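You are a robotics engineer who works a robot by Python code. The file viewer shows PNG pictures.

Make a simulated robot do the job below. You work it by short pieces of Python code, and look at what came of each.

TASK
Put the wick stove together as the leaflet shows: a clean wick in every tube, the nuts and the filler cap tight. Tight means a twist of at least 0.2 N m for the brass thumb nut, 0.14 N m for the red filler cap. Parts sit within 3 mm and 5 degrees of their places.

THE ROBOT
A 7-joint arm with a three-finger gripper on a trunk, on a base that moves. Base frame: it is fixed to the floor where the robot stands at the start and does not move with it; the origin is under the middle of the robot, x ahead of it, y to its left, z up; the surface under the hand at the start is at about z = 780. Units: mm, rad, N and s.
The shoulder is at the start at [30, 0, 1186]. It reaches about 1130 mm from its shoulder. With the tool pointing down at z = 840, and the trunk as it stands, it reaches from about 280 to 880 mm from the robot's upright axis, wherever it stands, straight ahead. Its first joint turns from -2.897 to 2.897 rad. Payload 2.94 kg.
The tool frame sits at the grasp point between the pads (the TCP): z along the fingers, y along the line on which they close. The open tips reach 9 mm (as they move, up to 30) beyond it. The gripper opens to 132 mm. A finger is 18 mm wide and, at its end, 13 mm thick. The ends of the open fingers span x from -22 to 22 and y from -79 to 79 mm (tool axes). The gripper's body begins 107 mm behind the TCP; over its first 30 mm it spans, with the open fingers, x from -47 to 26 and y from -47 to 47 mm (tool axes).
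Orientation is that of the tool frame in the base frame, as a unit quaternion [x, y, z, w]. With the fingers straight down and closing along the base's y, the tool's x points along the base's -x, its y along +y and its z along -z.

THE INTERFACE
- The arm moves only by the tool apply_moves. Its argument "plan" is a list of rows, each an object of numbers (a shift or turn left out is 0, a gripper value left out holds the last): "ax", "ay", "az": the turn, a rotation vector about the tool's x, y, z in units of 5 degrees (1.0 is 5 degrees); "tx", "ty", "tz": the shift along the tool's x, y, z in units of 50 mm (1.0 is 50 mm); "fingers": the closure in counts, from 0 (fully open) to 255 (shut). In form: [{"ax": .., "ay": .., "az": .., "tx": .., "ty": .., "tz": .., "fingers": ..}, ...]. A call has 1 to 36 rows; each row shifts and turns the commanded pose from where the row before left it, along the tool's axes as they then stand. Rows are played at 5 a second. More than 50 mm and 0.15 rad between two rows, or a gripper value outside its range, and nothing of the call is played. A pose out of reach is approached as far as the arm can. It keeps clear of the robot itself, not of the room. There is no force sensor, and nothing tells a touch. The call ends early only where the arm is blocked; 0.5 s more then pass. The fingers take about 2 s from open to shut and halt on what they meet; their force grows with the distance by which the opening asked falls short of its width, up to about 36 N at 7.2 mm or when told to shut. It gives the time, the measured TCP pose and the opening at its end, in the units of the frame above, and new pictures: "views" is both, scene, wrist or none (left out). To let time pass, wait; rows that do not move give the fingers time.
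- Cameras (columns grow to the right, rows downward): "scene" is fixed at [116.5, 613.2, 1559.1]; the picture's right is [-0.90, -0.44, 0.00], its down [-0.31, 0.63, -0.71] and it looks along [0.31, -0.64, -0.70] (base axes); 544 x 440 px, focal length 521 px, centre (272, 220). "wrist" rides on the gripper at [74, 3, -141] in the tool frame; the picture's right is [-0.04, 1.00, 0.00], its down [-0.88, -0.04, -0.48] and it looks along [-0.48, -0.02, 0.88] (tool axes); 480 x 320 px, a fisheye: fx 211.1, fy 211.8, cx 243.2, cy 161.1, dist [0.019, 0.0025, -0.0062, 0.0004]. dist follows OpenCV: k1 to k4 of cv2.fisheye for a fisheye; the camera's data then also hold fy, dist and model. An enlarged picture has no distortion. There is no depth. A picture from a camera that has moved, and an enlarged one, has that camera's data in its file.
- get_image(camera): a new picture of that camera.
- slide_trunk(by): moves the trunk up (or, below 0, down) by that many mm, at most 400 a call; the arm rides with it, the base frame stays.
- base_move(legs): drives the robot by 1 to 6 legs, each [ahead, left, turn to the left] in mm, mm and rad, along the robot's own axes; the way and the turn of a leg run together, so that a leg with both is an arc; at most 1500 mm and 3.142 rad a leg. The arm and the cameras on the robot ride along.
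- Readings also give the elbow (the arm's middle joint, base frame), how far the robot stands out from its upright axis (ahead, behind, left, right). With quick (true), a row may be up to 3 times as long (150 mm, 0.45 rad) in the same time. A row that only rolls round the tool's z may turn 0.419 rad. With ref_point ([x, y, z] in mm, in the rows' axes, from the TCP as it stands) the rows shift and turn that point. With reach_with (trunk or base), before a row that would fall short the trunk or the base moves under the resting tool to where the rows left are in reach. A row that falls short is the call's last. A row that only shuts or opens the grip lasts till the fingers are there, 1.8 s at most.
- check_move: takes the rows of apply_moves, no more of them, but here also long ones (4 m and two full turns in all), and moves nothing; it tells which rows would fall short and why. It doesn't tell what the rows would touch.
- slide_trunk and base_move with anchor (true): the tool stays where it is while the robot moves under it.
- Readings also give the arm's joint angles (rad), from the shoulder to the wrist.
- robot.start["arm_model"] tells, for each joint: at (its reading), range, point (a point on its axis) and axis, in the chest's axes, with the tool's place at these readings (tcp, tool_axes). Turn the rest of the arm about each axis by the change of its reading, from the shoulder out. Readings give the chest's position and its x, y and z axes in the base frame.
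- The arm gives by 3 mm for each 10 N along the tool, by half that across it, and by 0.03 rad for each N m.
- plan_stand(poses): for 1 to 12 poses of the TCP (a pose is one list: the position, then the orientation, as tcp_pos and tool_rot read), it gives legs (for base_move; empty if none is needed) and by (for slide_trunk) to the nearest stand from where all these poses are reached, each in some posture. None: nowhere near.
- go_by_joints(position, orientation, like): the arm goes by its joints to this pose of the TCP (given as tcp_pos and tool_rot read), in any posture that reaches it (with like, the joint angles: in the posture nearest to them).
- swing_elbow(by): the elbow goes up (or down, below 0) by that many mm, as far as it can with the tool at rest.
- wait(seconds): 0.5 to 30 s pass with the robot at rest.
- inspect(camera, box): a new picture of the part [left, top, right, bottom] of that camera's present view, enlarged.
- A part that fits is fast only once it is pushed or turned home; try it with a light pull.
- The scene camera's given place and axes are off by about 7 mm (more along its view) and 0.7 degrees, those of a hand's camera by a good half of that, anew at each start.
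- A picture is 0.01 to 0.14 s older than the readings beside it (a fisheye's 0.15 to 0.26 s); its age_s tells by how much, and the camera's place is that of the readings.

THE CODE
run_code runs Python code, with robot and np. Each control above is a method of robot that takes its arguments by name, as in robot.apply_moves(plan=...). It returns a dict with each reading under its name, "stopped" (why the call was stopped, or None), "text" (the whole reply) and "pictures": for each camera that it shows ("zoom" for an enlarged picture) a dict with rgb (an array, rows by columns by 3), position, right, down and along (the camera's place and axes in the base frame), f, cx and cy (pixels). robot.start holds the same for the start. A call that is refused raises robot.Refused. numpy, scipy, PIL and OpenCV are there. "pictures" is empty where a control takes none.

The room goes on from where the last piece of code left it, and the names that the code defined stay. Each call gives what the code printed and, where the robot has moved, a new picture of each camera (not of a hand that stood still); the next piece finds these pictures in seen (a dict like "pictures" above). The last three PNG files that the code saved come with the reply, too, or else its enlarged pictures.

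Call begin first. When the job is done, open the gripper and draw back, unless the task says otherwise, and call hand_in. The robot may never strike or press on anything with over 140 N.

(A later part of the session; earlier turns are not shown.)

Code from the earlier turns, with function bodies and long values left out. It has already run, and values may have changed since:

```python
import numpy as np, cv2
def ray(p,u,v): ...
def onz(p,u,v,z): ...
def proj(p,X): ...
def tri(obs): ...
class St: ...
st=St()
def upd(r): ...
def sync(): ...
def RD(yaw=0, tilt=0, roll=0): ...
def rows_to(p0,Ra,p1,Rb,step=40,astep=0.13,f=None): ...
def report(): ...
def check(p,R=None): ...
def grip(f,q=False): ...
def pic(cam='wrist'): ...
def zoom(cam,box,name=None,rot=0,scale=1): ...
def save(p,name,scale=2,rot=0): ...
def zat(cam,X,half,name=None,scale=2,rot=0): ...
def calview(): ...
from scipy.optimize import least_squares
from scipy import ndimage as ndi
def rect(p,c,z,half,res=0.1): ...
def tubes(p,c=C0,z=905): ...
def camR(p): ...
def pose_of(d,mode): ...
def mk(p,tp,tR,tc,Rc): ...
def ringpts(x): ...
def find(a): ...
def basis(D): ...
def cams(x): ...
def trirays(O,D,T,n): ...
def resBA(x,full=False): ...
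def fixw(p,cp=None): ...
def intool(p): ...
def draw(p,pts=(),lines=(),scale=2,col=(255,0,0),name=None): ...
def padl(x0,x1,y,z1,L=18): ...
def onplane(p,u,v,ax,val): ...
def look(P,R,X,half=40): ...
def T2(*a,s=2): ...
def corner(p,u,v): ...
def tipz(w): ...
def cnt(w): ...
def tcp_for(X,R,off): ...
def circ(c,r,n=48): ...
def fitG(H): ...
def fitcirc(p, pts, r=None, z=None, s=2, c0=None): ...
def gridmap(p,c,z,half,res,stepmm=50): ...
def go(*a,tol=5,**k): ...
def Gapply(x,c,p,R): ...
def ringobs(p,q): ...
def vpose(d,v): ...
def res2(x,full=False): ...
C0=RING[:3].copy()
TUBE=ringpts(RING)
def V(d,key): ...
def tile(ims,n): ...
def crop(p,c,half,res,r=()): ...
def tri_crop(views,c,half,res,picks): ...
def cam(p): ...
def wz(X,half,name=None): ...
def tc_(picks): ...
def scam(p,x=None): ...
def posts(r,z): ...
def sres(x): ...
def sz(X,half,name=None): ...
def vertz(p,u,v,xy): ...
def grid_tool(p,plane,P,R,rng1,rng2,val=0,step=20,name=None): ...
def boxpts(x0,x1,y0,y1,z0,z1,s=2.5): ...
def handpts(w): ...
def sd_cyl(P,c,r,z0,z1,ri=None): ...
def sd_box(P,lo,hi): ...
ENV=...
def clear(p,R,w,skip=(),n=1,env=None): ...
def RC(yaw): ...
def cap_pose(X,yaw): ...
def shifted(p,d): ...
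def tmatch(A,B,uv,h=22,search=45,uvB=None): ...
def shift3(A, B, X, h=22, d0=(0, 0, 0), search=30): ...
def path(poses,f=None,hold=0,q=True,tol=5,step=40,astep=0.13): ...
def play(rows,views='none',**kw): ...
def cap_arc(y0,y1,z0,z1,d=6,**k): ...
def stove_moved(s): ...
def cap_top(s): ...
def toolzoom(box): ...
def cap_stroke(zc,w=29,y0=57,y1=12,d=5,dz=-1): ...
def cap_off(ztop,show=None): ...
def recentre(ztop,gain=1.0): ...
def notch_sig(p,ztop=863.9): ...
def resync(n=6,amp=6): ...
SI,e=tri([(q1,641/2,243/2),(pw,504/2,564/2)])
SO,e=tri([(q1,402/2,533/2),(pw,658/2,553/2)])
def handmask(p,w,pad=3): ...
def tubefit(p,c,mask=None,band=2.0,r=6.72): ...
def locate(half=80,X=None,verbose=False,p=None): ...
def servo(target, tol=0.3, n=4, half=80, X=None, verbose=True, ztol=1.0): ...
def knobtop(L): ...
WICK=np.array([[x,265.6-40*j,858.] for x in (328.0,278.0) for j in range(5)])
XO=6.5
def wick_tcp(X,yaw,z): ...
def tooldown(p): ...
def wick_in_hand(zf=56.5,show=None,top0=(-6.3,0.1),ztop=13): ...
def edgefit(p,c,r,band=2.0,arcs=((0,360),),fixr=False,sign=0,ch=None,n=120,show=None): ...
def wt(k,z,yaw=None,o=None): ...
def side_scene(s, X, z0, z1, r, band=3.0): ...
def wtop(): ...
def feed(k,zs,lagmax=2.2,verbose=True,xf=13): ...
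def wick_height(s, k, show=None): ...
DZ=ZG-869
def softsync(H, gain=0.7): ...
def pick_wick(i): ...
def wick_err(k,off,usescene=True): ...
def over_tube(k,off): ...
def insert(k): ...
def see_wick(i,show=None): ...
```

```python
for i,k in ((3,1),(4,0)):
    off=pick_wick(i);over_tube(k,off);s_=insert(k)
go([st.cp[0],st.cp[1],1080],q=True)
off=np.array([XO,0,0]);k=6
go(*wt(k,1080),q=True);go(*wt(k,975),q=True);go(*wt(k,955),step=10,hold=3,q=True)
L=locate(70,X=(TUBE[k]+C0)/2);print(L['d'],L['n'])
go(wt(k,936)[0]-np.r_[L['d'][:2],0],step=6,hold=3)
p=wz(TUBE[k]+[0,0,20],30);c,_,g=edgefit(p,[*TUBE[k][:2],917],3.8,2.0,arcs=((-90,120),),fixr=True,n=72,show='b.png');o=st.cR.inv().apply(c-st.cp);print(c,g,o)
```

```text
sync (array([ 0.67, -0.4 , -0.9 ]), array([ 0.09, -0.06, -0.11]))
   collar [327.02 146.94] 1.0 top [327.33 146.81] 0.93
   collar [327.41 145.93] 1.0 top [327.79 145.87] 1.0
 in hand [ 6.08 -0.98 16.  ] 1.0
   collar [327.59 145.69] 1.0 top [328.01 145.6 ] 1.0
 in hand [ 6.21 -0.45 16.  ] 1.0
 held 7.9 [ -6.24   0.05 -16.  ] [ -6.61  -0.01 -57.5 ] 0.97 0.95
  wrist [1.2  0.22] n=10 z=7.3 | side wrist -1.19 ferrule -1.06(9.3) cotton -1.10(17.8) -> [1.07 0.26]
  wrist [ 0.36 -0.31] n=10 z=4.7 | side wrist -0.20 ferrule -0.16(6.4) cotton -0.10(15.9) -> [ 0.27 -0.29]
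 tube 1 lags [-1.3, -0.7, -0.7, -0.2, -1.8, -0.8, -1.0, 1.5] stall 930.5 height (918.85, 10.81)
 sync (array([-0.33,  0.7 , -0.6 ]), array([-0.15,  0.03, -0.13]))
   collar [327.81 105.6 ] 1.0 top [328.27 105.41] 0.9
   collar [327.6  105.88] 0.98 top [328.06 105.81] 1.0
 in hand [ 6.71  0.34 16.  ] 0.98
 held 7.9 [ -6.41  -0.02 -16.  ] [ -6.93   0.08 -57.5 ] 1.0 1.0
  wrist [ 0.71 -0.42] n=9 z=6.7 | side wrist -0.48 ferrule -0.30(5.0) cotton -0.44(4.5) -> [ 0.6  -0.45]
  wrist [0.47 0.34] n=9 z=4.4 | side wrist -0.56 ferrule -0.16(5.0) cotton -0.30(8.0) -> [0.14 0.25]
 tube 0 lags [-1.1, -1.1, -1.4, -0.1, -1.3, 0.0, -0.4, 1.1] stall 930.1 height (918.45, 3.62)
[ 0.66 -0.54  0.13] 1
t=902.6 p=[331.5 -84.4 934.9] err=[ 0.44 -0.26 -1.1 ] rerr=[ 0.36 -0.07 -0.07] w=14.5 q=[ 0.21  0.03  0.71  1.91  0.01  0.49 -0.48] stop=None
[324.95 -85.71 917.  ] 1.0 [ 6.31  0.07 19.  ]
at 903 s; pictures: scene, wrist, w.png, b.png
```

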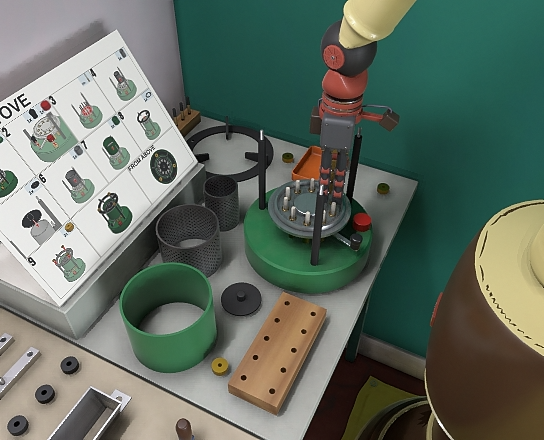

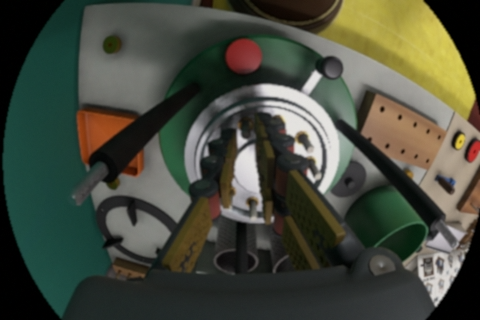

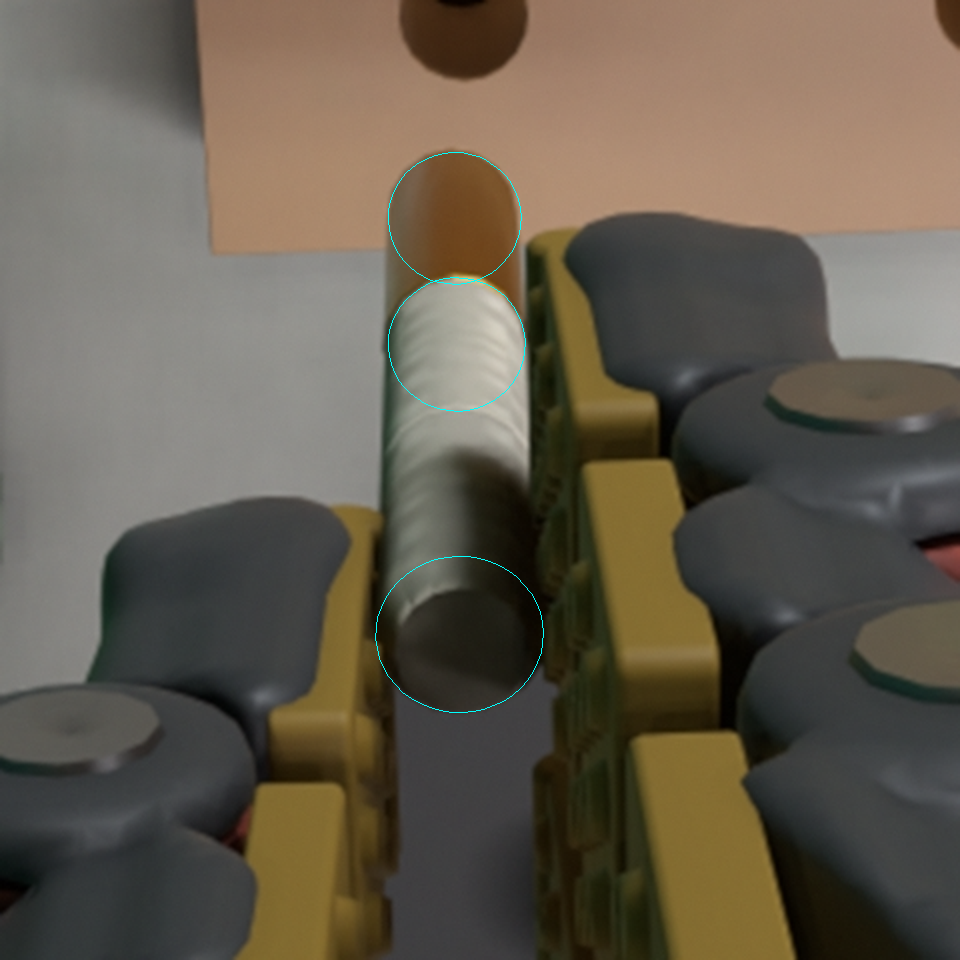

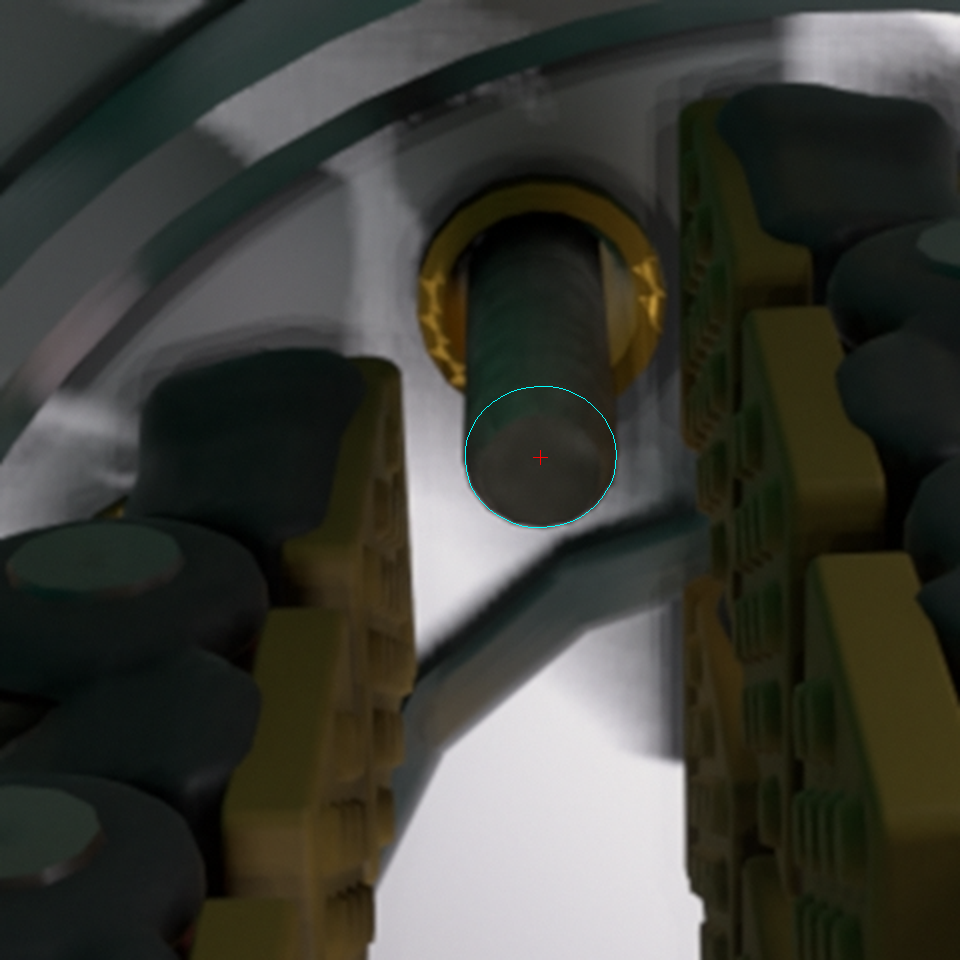

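```python
envw={f'w{j}':(lambda P,j=j:sd_cyl(P,TUBE[j],3.9,893,919)) for j in range(10) if j!=6}
print(clear(st.cp,st.cR,st.w,env=envw,n=3));report()
p=wz(TUBE[7]+[0,0,15],45);draw(p,lines=[circ([*TUBE[7][:2],917],3.8)],name='a.png')
s_=sz(TUBE[7]+[0,0,15],45,'b.png')
```

```text
[(-1.1, 'thumb', 'w7'), (3.1, 'pair', 'w5'), (25.4, 'pair', 'w4')]
t=902.6 p=[331.5 -84.4 934.9] err=[ 0.44 -0.26 -1.1 ] rerr=[ 0.36 -0.07 -0.07] w=14.5 q=[ 0.21  0.03  0.71  1.91  0.01  0.49 -0.48] stop=None
at 903 s; pictures: a.png, b.png
```

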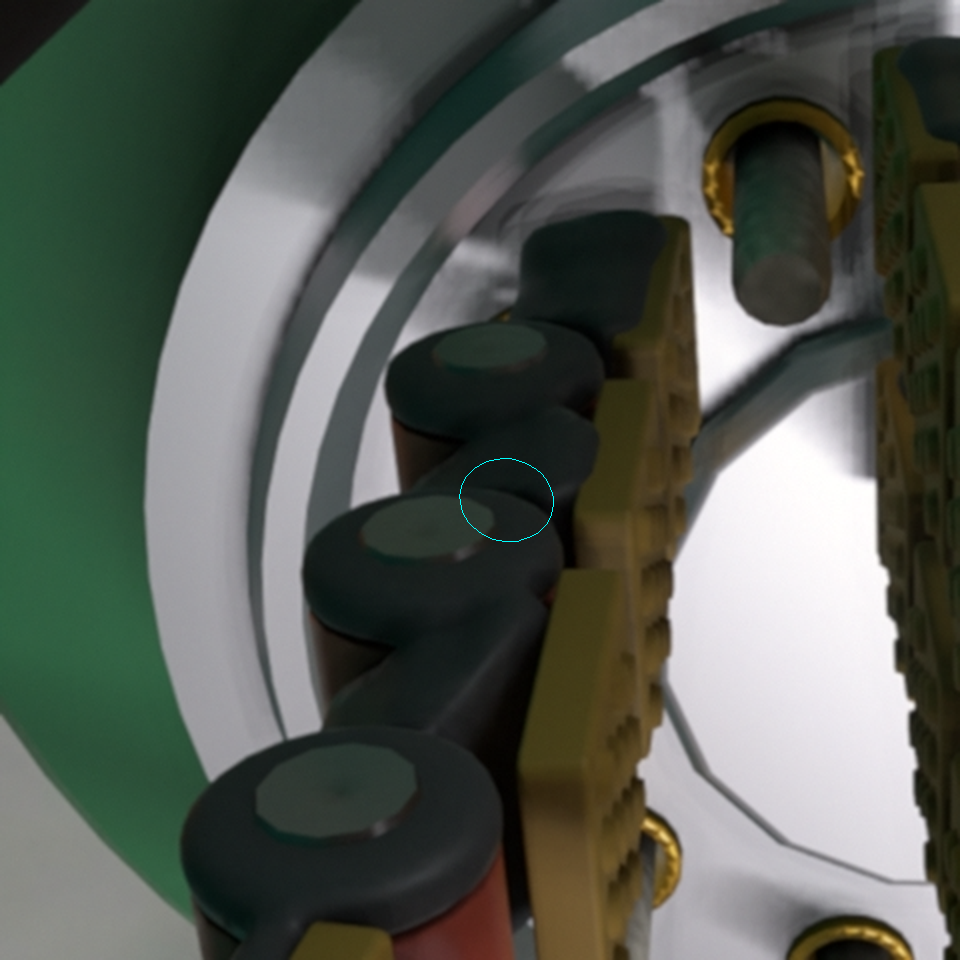

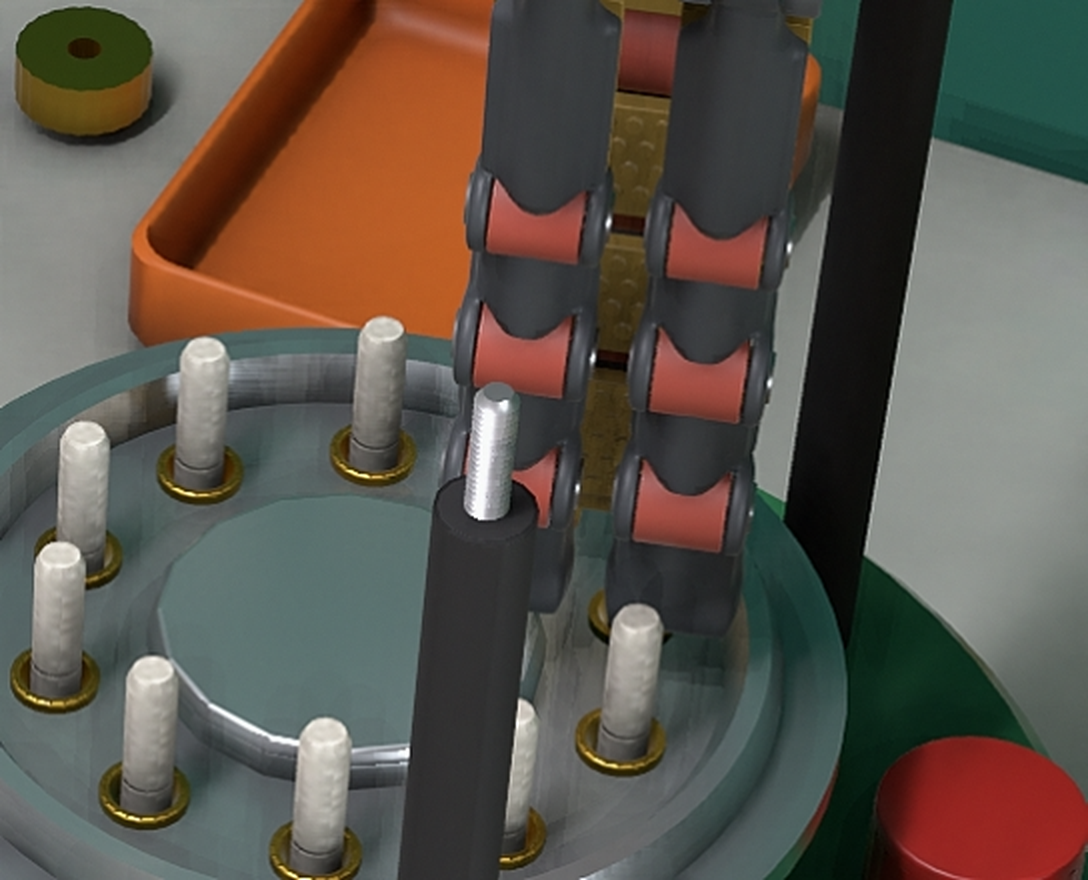

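```python
grip(cnt(10.5),q=True);grip(cnt(3.5));p0=st.cp.copy()
go(p0-[0,0,3],step=1.5,hold=2,tol=7);go(p0,q=True)
grip(cnt(11.5));go(p0+[0,0,22],step=4,q=True);go([p0[0],p0[1],1090],q=True)
go([340,-59,1090],RD(0),f=cnt(90),hold=6)
L=locate(50);print(L['d'],L['n'],L['rms'])
q=L['p'];res_=[]
for k in range(10):
    c,_,g=edgefit(q,[*TUBE[k][:2],918.5],3.2,1.5,n=60);res_.append(c)
draw(q,lines=[circ([*t[:2],918.8],3.2) for t in TUBE],name='a.png')
s_=sz(C0+[0,0,15],50);print([wick_height(s_,k) for k in range(10)]);draw(s_,lines=[circ([*t[:2],918.8],3.0) for t in TUBE],name='b.png')
```

```text
t=904.8 p=[332.1 -84.5 935.2] err=[ 1.04 -0.36 -0.8 ] rerr=[-0.13  0.1  -0.05] w=7.9 q=[ 0.2   0.03  0.71  1.91 -0.01  0.49 -0.46] stop=None
t=905.7 p=[332.3 -84.9 934.9] err=[ 1.24 -0.76  1.9 ] rerr=[-0.13  0.1  -0.05] w=7.9 q=[ 0.2   0.03  0.71  1.91 -0.01  0.49 -0.46] stop=None
t=907.4 p=[332.  -84.7 934.9] err=[ 0.94 -0.56 -1.1 ] rerr=[-0.07 -0.36  0.06] w=11.5 q=[ 0.21  0.03  0.71  1.92  0.01  0.48 -0.47] stop=None
t=912.5 p=[ 340.2  -59.4 1087.5] err=[ 0.2 -0.4 -2.5] rerr=[0.   0.   0.11] w=90.5 q=[ 0.14 -0.15  0.52  1.93 -0.    0.84 -0.14] stop=None
[ 0.53 -0.47 -1.45] 10 0.17339234852427904
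[(918.5, 8.03), (918.8, 10.53), (918.65, 9.81), (918.35, 7.44), (918.2, 2.22), (918.85, 8.78), (918.9, 6.7), (918.6, 8.63), (919.15, 10.6), (918.65, 11.25)]
at 913 s; pictures: scene, wrist, a.png, b.png
```

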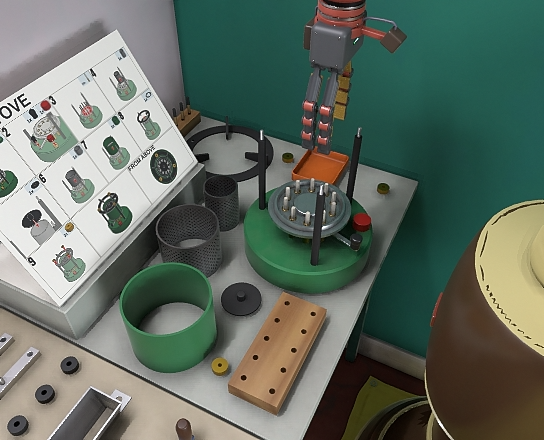

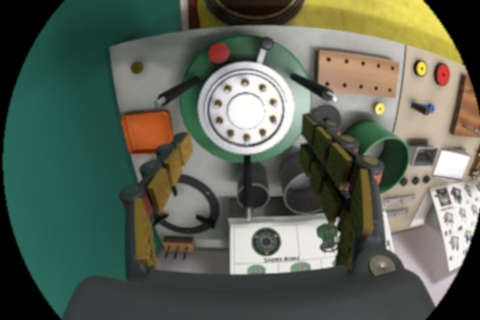

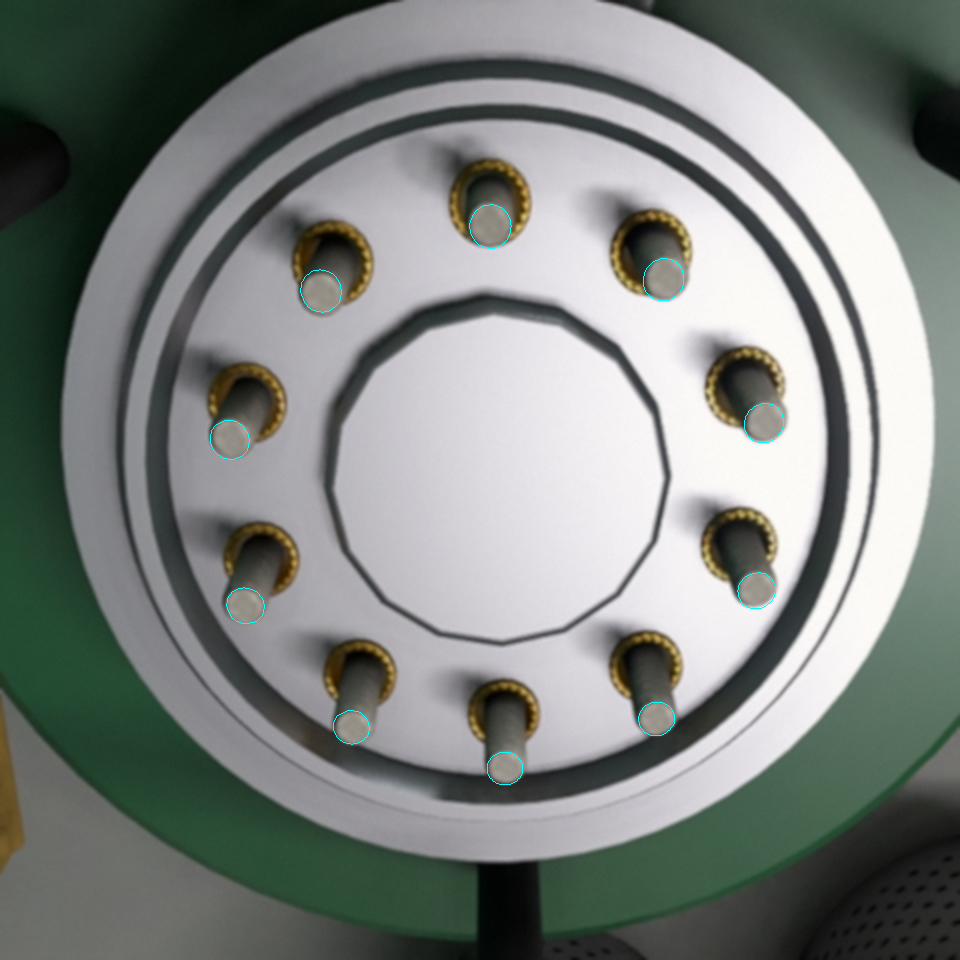

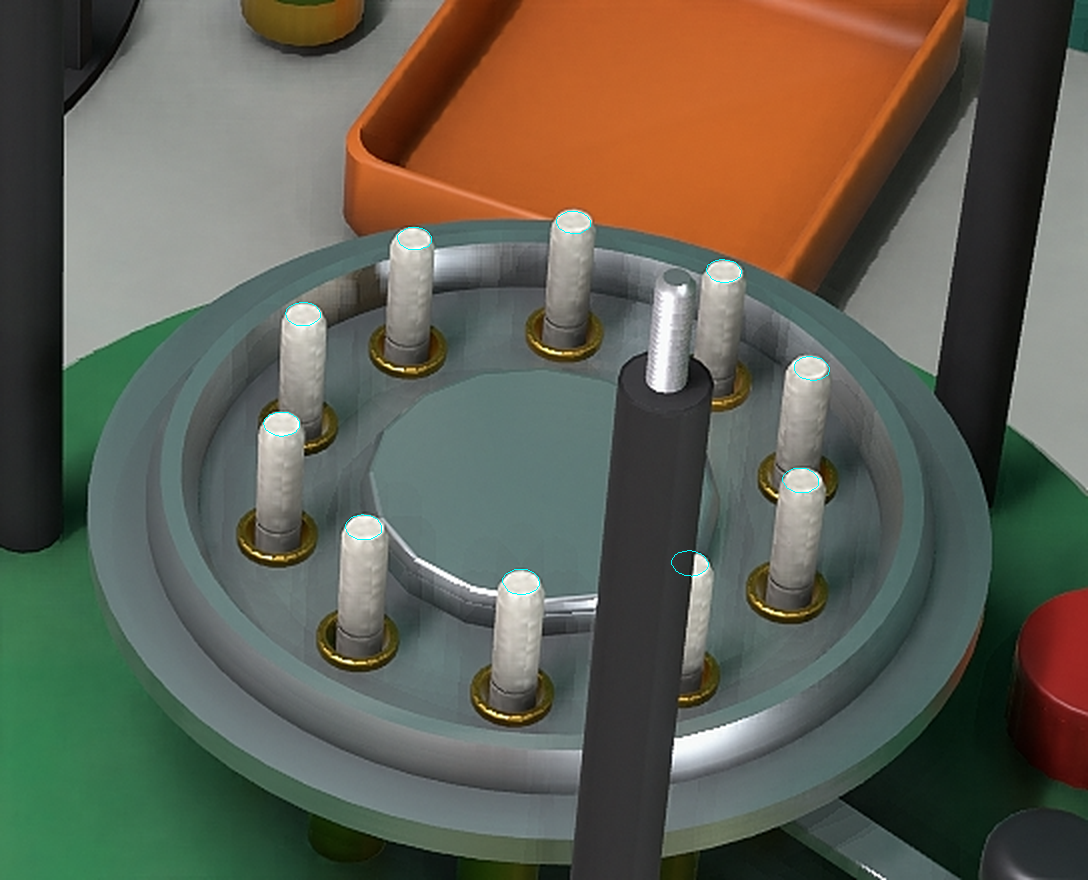

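```python
resync()
Xs=np.array([549,10,870.]);Xg=np.array([482,232,890.])
SVW=[]
for P,R in [([600,-48,1100],RD(0)),([610,75,1100],RD(0)),([500,10,1090],RD(0)),([540,232,1100],RD(0)),([440,160,1090],RD(0))]:
    go(P,R,f=0,hold=3,q=True);SVW.append(dict(i=wz(SI,32),o=wz(SO,48),g=wz(Xg,62)))
tile([crop(d['i'],[550,-48,873],50,0.25,[31.5,34.5]) for d in SVW[:3]]+[crop(d['o'],[548,75,873],75,0.375,[56,59]) for d in SVW[:3]]+[crop(d['g'],[482,232,885],100,0.5,[70,73]) for d in (SVW[1],SVW[3],SVW[4])],3).save('a.png')
go([400,-200,1120],RD(0),hold=2,q=True)
sG=sz([482,232,840],75,'b.png');sO=sz([550,20,830],75,'c.png')
```

```text
resync [ 0.65 -0.81 -1.1 ] [ 0.02 -0.02  0.13]
at 930 s; pictures: scene, wrist, a.png, b.png, c.png
```

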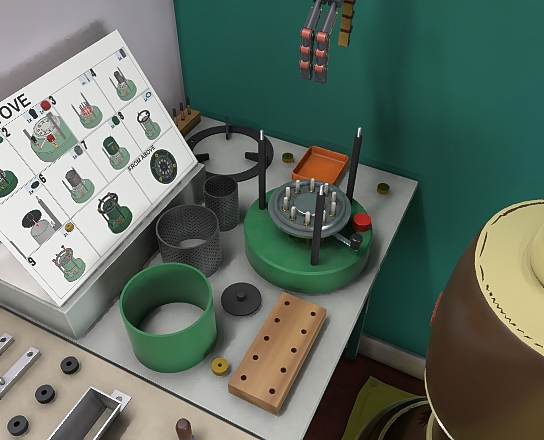

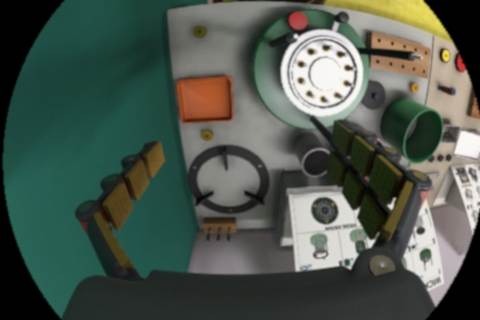

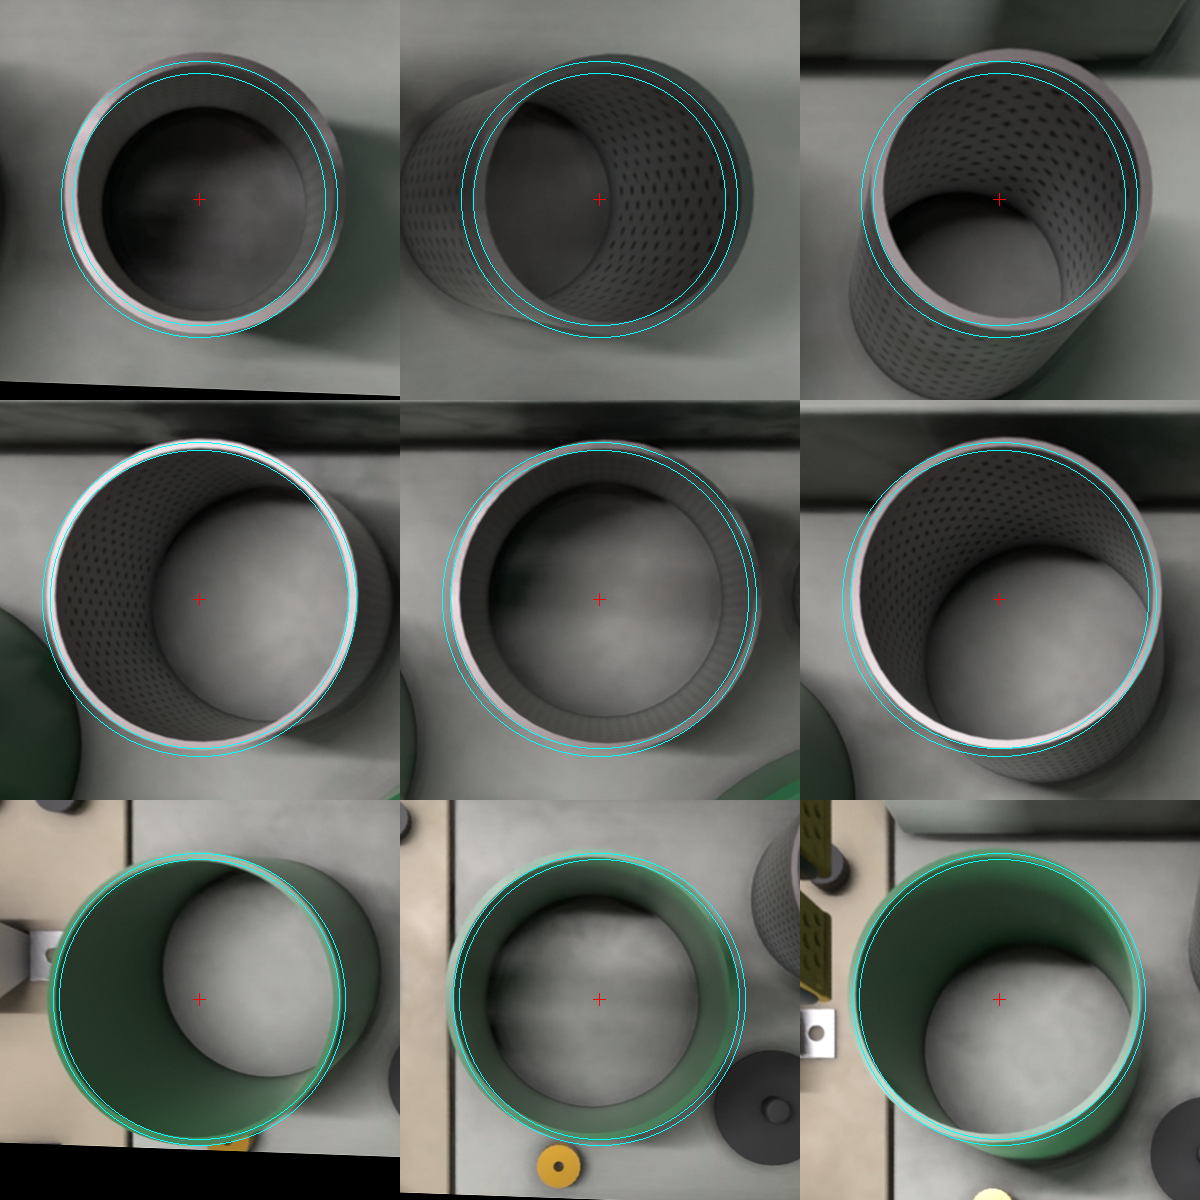

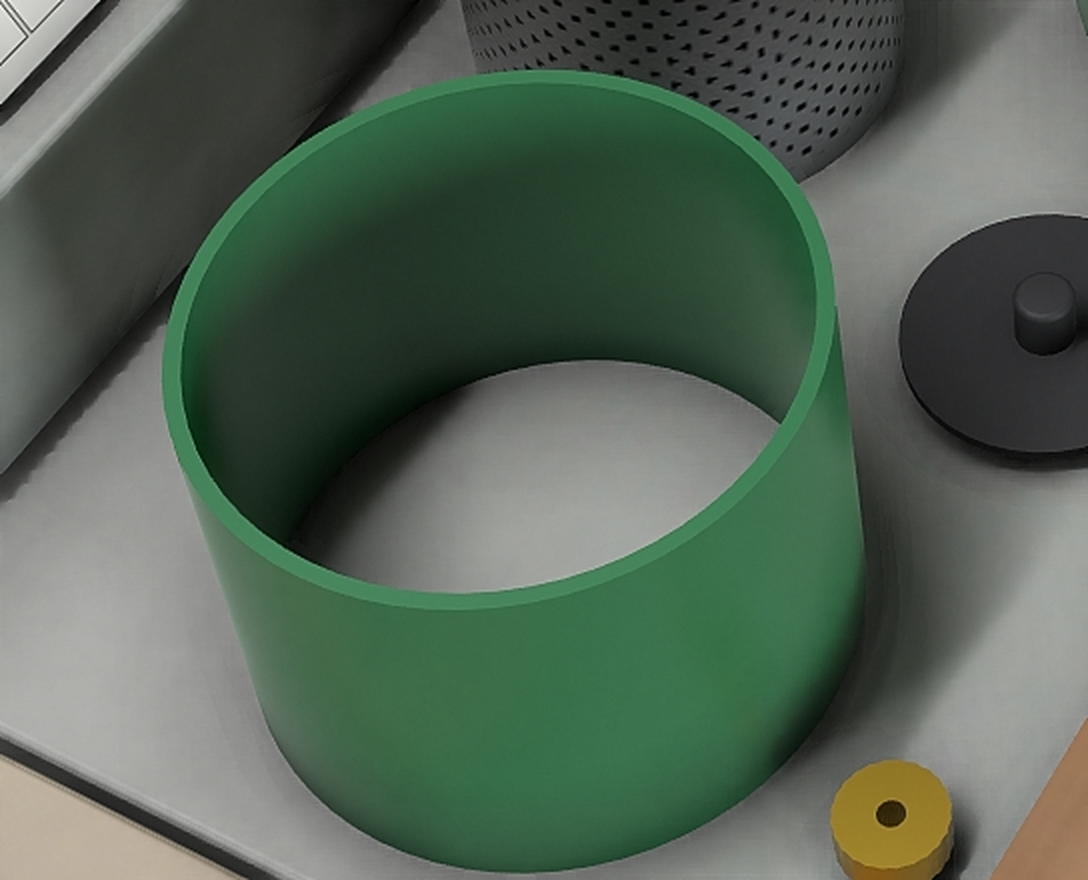

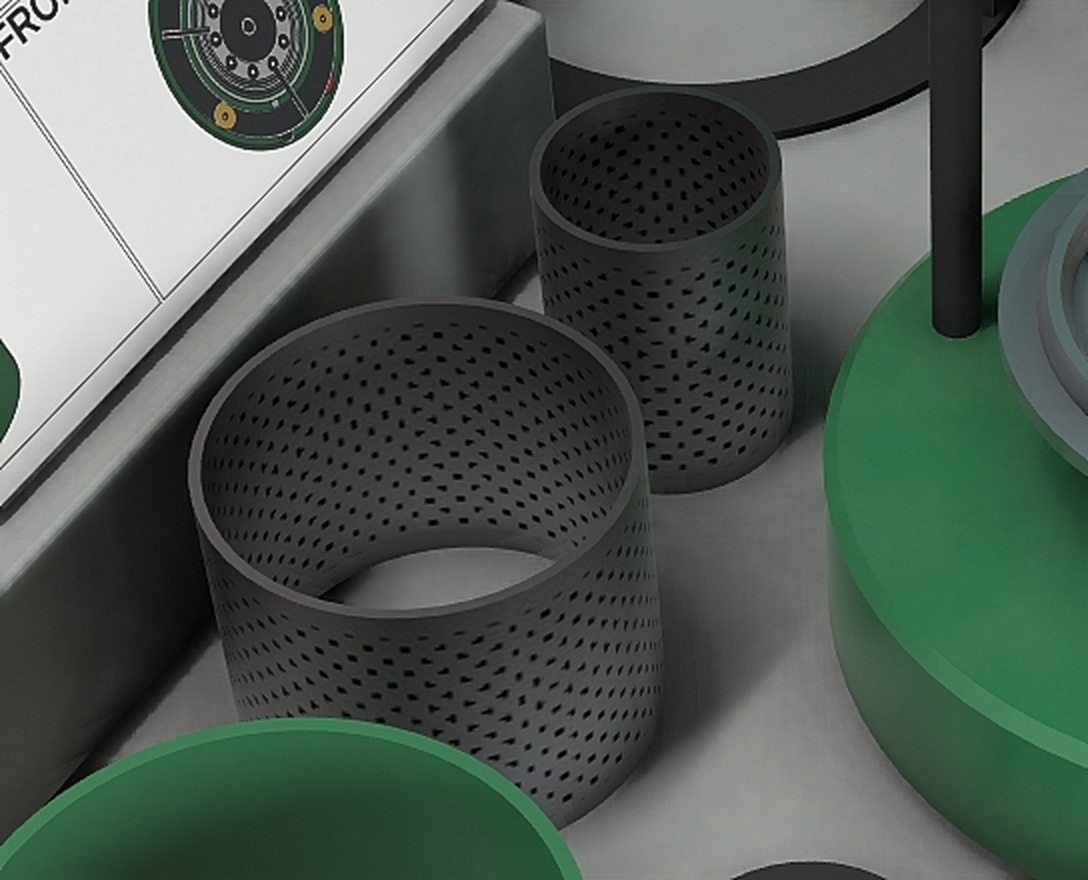

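```python
def cylfit(s,top,bot,c0,r0,h0,inner=None):
    def f(x):
        o=[np.hypot(*(onz(s,u/2,v/2,x[3])[:2]-x[:2]))-x[2] for u,v in top]+[np.hypot(*(onz(s,u/2,v/2,780)[:2]-x[:2]))-x[2] for u,v in bot]
        if inner: o+=[np.hypot(*(onz(s,u/2,v/2,x[3])[:2]-x[:2]))-x[4] for u,v in inner]
        return o
    r=least_squares(f,[*c0,r0,h0,r0-3]);return r.x,np.abs(r.fun).max().round(2)
print('casing',cylfit(sG,[(163,372),(537,70),(835,290),(455,609)],[(522,873),(350,825),(750,795)],[481,233],74,885,[(181,372),(537,83),(817,290),(455,593)]))
print('outer',cylfit(sO,[(189,470),(430,296),(645,445),(400,618)],[(640,762),(600,805)],[549,73],58,875,[(202,470),(430,304),(632,445),(400,609)]))
print('inner',cylfit(sO,[(530,172),(660,86),(781,165),(650,251)],[(672,494),(750,475),(780,452)],[551,-50],34.5,875,[(541,172),(660,92),(770,165),(650,243)]))
for z in (875,878,880):
    print(z,[edgefit(d['i'],[551.5,-49.5,z],31.5,1.5) for d in SVW[:3]]);print('  ',[edgefit(d['o'],[549.3,73,z],55,1.5) for d in SVW[:3]])
for z in (885,890,895): print(z,[edgefit(d['g'],[482,233,z],70.5,2) for d in (SVW[1],SVW[3],SVW[4])])
```

```text
casing (array([482.75, 235.93,  72.9 , 888.14,  68.99]), np.float64(0.17))
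outer (array([549.19,  74.2 ,  57.97, 874.94,  54.79]), np.float64(0.16))
inner (array([550.72, -48.71,  34.84, 875.5 ,  31.74]), np.float64(0.9))
875 [(array([551.62, -49.38, 875.  ]), 31.9, 0.99), (array([551.37, -50.66, 875.  ]), 31.89, 1.0), (array([551.87, -50.61, 875.  ]), 31.91, 1.0)]
   [(array([549.8 ,  73.55, 875.  ]), 54.69, 0.98), (array([549.46,  72.51, 875.  ]), 54.86, 0.95), (array([549.87,  72.21, 875.  ]), 54.7, 1.0)]
878 [(array([551.47, -49.36, 878.  ]), 31.63, 0.98), (array([551.29, -49.6 , 878.  ]), 31.63, 1.0), (array([550.84, -50.09, 878.  ]), 31.63, 1.0)]
   [(array([549.65,  72.54, 878.  ]), 54.23, 0.98), (array([549.39,  72.54, 878.  ]), 54.4, 0.95), (array([550.59,  72.38, 878.  ]), 55.94, 0.55)]
880 [(array([551.36, -49.34, 880.  ]), 31.45, 0.98), (array([551.24, -48.9 , 880.  ]), 31.45, 1.0), (array([550.16, -49.74, 880.  ]), 31.45, 1.0)]
   [(array([548.61,  73.47, 880.  ]), 55.48, 0.4), (array([549.35,  72.56, 880.  ]), 54.1, 0.95), (array([550.02,  71.49, 880.  ]), 55.6, 0.57)]
885 [(array([482.64, 232.65, 885.  ]), 71.4, 0.4), (array([482.87, 234.52, 885.  ]), 71.04, 0.34), (array([484.32, 232.48, 885.  ]), 71.34, 0.4)]
890 [(array([481.29, 233.24, 890.  ]), 70.28, 0.4), (array([483.01, 234.24, 890.  ]), 70.11, 0.33), (array([481.95, 231.5 , 890.  ]), 70.36, 0.5)]
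895 [(array([482.2, 231. , 895. ]), 69.25, 0.38), (array([482.77, 234.26, 895.  ]), 69.05, 0.5), (array([480.96, 232.64, 895.  ]), 71.3, 0.95)]
at 930 s; pictures: none, as the robot has not moved
```

```python
SI=np.array([551.2,-49.4,875]);SO=np.array([549.4,73.4,875]);SG=np.array([482.8,235.3,888])
ENV['inner']=lambda P:sd_cyl(P,SI,35,780,875,32);ENV['outer']=lambda P:sd_cyl(P,SO,58,780,875,55);ENV['casing']=lambda P:sd_cyl(P,SG,73,780,888,69)
ENV['wicks']=lambda P:sd_cyl(P,C0,50,892,919,42)
for y in range(-90,91,15):
    print(y,min(clear(np.array([*SI[:2],z]),RD(y),80,skip=('inner',)) for z in (882,900,930)),min(clear(np.array([*C0[:2],z]),RD(y),82) for z in (994,1020,1050)))
```

```text
-90 (16.8, 'pair', 'stand') (32.0, 'pair', 'post0')
-75 (13.1, 'pair', 'stand') (28.6, 'pair', 'post0')
-60 (12.9, 'pair', 'stand') (29.5, 'pair', 'post0')
-45 (13.5, 'pair', 'outer') (31.6, 'thumb', 'post2')
-30 (7.5, 'pair', 'outer') (32.0, 'thumb', 'post2')
-15 (7.5, 'pair', 'outer') (31.6, 'thumb', 'post2')
0 (-1.5, 'cam', 'post0') (29.4, 'pair', 'post1')
15 (-2.4, 'cam', 'post0') (28.7, 'pair', 'post1')
30 (7.2, 'pair', 'outer') (32.0, 'pair', 'post1')
45 (12.5, 'pair', 'outer') (28.6, 'pair', 'post1')
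60 (15.7, 'pair', 'tank') (29.5, 'pair', 'post1')
75 (15.1, 'pair', 'tank') (31.6, 'thumb', 'post0')
90 (16.8, 'thumb', 'stand') (32.0, 'thumb', 'post0')
at 930 s; pictures: none, as the robot has not moved
```

```python
def rimfit(X,ro,ri,half,show=None,p=None):
    p=wz(X,half) if p is None else p
    m=handmask(p,st.w,4);c=np.array(X,float)
    a=np.radians(np.arange(0,360,3));H,W=p['rgb'].shape[:2]
    for band in (3.0,1.4,0.9):
        E=[];RR=[]
        for r in (ro,ri):
            bb=min(band,1.5) if band<3 else band
            rs=np.arange(-bb,bb,0.05)+r
            P=np.stack([c[0]+np.cos(a)[:,None]*rs,c[1]+np.sin(a)[:,None]*rs,np.full((len(a),len(rs)),c[2])],-1)
            uv=proj(p,P.reshape(-1,3)).reshape(len(a),len(rs),2).astype(np.float32)
            ok=((uv[...,0]>2)&(uv[...,0]<W-2)&(uv[...,1]>2)&(uv[...,1]<H-2)).all(1)&~cv2.remap(m.astype(np.uint8),uv[...,0],uv[...,1],cv2.INTER_NEAREST).any(1)
            im=cv2.remap(p['rgb'].astype(np.float32),uv[...,0]-.5,uv[...,1]-.5,cv2.INTER_CUBIC)
            g=ndi.gaussian_filter1d(im,4,axis=1,order=1,mode='nearest').sum(2)
            g=np.abs(g) if r==ro else g
            k=g.argmax(1);ok&=(k>1)&(k<len(rs)-2)
            if r==ro and band==3: continue
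            E.append(P[np.arange(len(a)),k][ok]);RR.append(np.full(ok.sum(),r))
        E=np.concatenate(E);RR=np.concatenate(RR);uvE=proj(p,E);Dr=np.array([ray(p,*u)[1] for u in uvE]);o=p['position']
        def f(x):
            Q=o+Dr*((c[2]+x[2]-o[2])/Dr[:,2])[:,None];return np.r_[np.hypot(Q[:,0]-c[0]-x[0],Q[:,1]-c[1]-x[1])-RR,(c[2]+x[2]-X[2])*0.3]
        s=least_squares(f,np.zeros(3),loss='soft_l1',f_scale=0.3);s=least_squares(f,s.x,loss='cauchy',f_scale=0.12);c=c+s.x
    if show: draw(p,lines=[circ(c,ro,96),circ(c,ri,96)],name=show)
    return c,int((np.abs(s.fun)<0.2).sum()),len(s.fun)
R_=RD(-45)
go([480,-120,1120],R_,f=cnt(81),q=True);go([*SI[:2],1100],q=True);go([*SI[:2],960],q=True)
go([*SI[:2],920],step=15,hold=3)
c,n,N=rimfit(SI,34.9,31.9,60,'a.png');print(c,n,N)
```

```text
t=935.9 p=[550.1 -46.5 919. ] err=[-1.1  2.9 -1. ] rerr=[ 0.11 -0.04  0.08] w=80.6 q=[0.08 0.5  0.53 1.37 0.   0.75 0.7 ] stop=None
[551.49 -50.24 875.33] 233 241
at 936 s; pictures: scene, wrist, a.png
```

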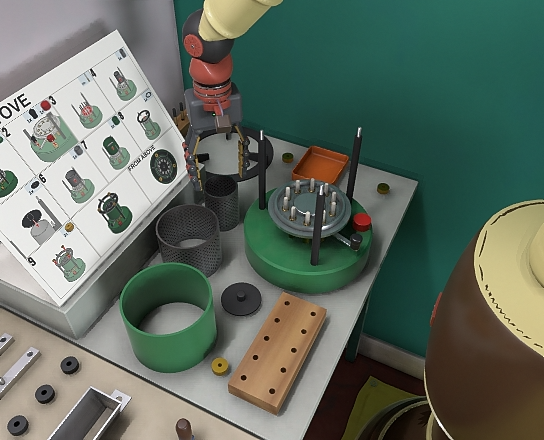

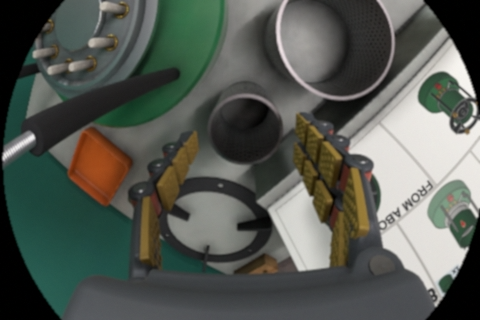

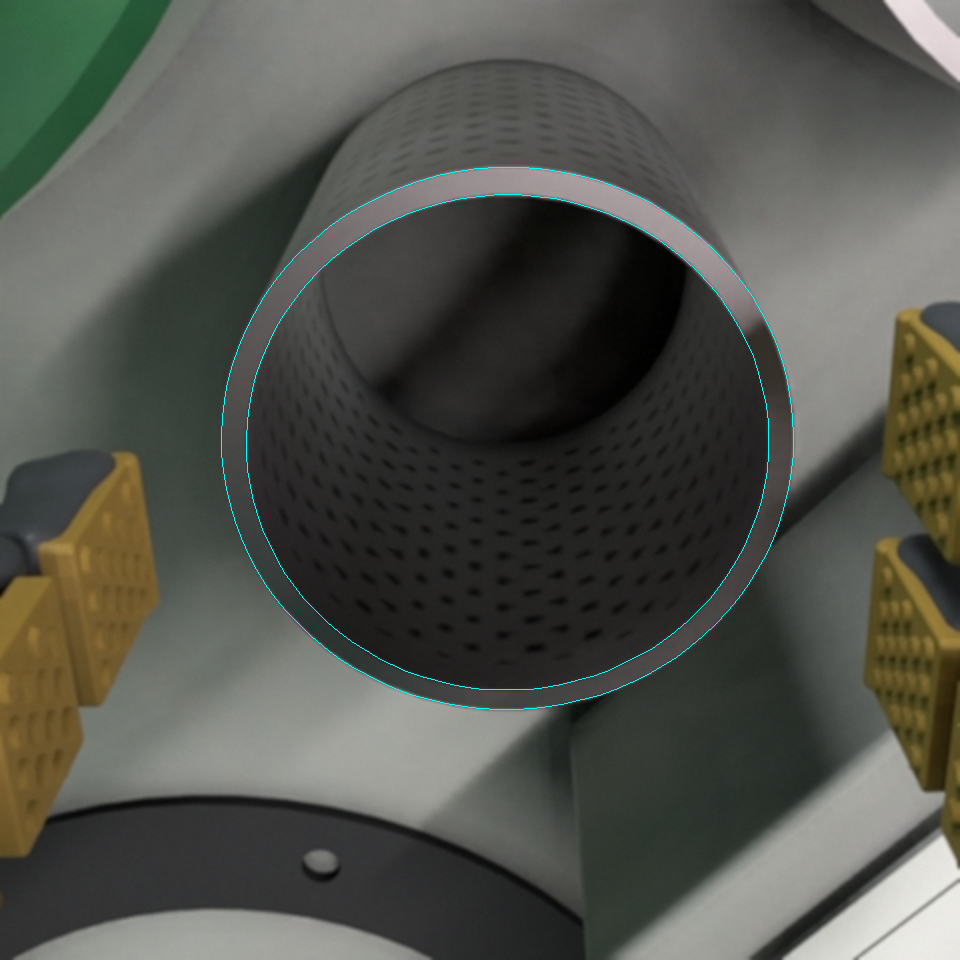

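```python
go([*c[:2],880],step=10,hold=3)
c,n,N=rimfit(c,34.9,31.9,70);print(c,n,N,st.cR.inv().apply(c-st.cp))
grip(cnt(73),q=True);grip(cnt(65));upd(robot.wait(seconds=0.5))
go(st.cp+[0,0,20],step=5,hold=3)
c,n,N=rimfit(st.cp-[0,0,5],34.9,31.9,70,'a.png');inT=st.cR.inv().apply(c-st.cp);print(c,n,N,inT)
go([*st.cp[:2],1150],step=30,q=True)
go([*C0[:2],1150],RD(0),step=25,q=True)
go([*C0[:2],1040],step=20,hold=3)
L=locate(70,verbose=True);print(L and (L['d'],L['n'],L['rms']))
c,n,N=rimfit(st.cp-[0,0,5],34.9,31.9,70,'b.png');print(c,n,N,st.cR.inv().apply(c-st.cp))
s_=sz(C0+[0,0,60],60);print(side_scene(s_,C0,945,975,34.9));save(s_,'c.png')
```

```text
t=937.6 p=[551.8 -49.  880.4] err=[0.31 1.24 0.4 ] rerr=[ 0.11 -0.04  0.08] w=80.6 q=[0.08 0.55 0.55 1.35 0.   0.69 0.7 ] stop=None
[550.61 -50.39 874.93] 212 219 [ 0.51 -0.73  5.07]
t=939.2 p=[552.3 -49.7 881.4] err=[0.81 0.54 1.4 ] rerr=[ 0.21 -0.09  0.08] w=68.7 q=[0.08 0.55 0.55 1.35 0.01 0.69 0.7 ] stop=None
t=941.2 p=[551.6 -48.1 900.3] err=[0.11 2.14 0.3 ] rerr=[ 0.21 -0.09  0.08] w=68.7 q=[0.08 0.52 0.54 1.36 0.01 0.72 0.7 ] stop=None
[549.01 -49.99 898.71] 40 150 [ 1.93 -1.58  1.29]
t=947.4 p=[ 362.5  -57.5 1040.7] err=[-0.2  1.9  0.7] rerr=[-0.11  0.11 -0.11] w=68.7 q=[ 0.13 -0.07  0.59  1.87  0.    0.75 -0.13] stop=None
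[(0, [0.16, -1.26], np.float64(6.7), np.float64(0.62)), (1, [0.24, -1.17], np.float64(6.81), np.float64(0.55)), (4, [0.3, -1.15], np.float64(6.69), np.float64(0.78)), (5, [0.33, -1.19], np.float64(6.72), np.float64(0.93)), (6, [0.16, -1.08], np.float64(6.65), np.float64(0.73)), (7, [0.11, -1.15], np.float64(6.71), np.float64(0.75))]
(array([-0.26,  1.18,  0.21]), 6, 0.46441150580189916)
[ 361.84  -59.35 1034.4 ] 122 144 [0.87 0.05 5.6 ]
(np.float64(0.7000000000000033), array([-0.94, -0.35,  0.  ]), 5.9639475441239185, 4.386339099011985)
at 947 s; pictures: scene, wrist, a.png, b.png, c.png
```

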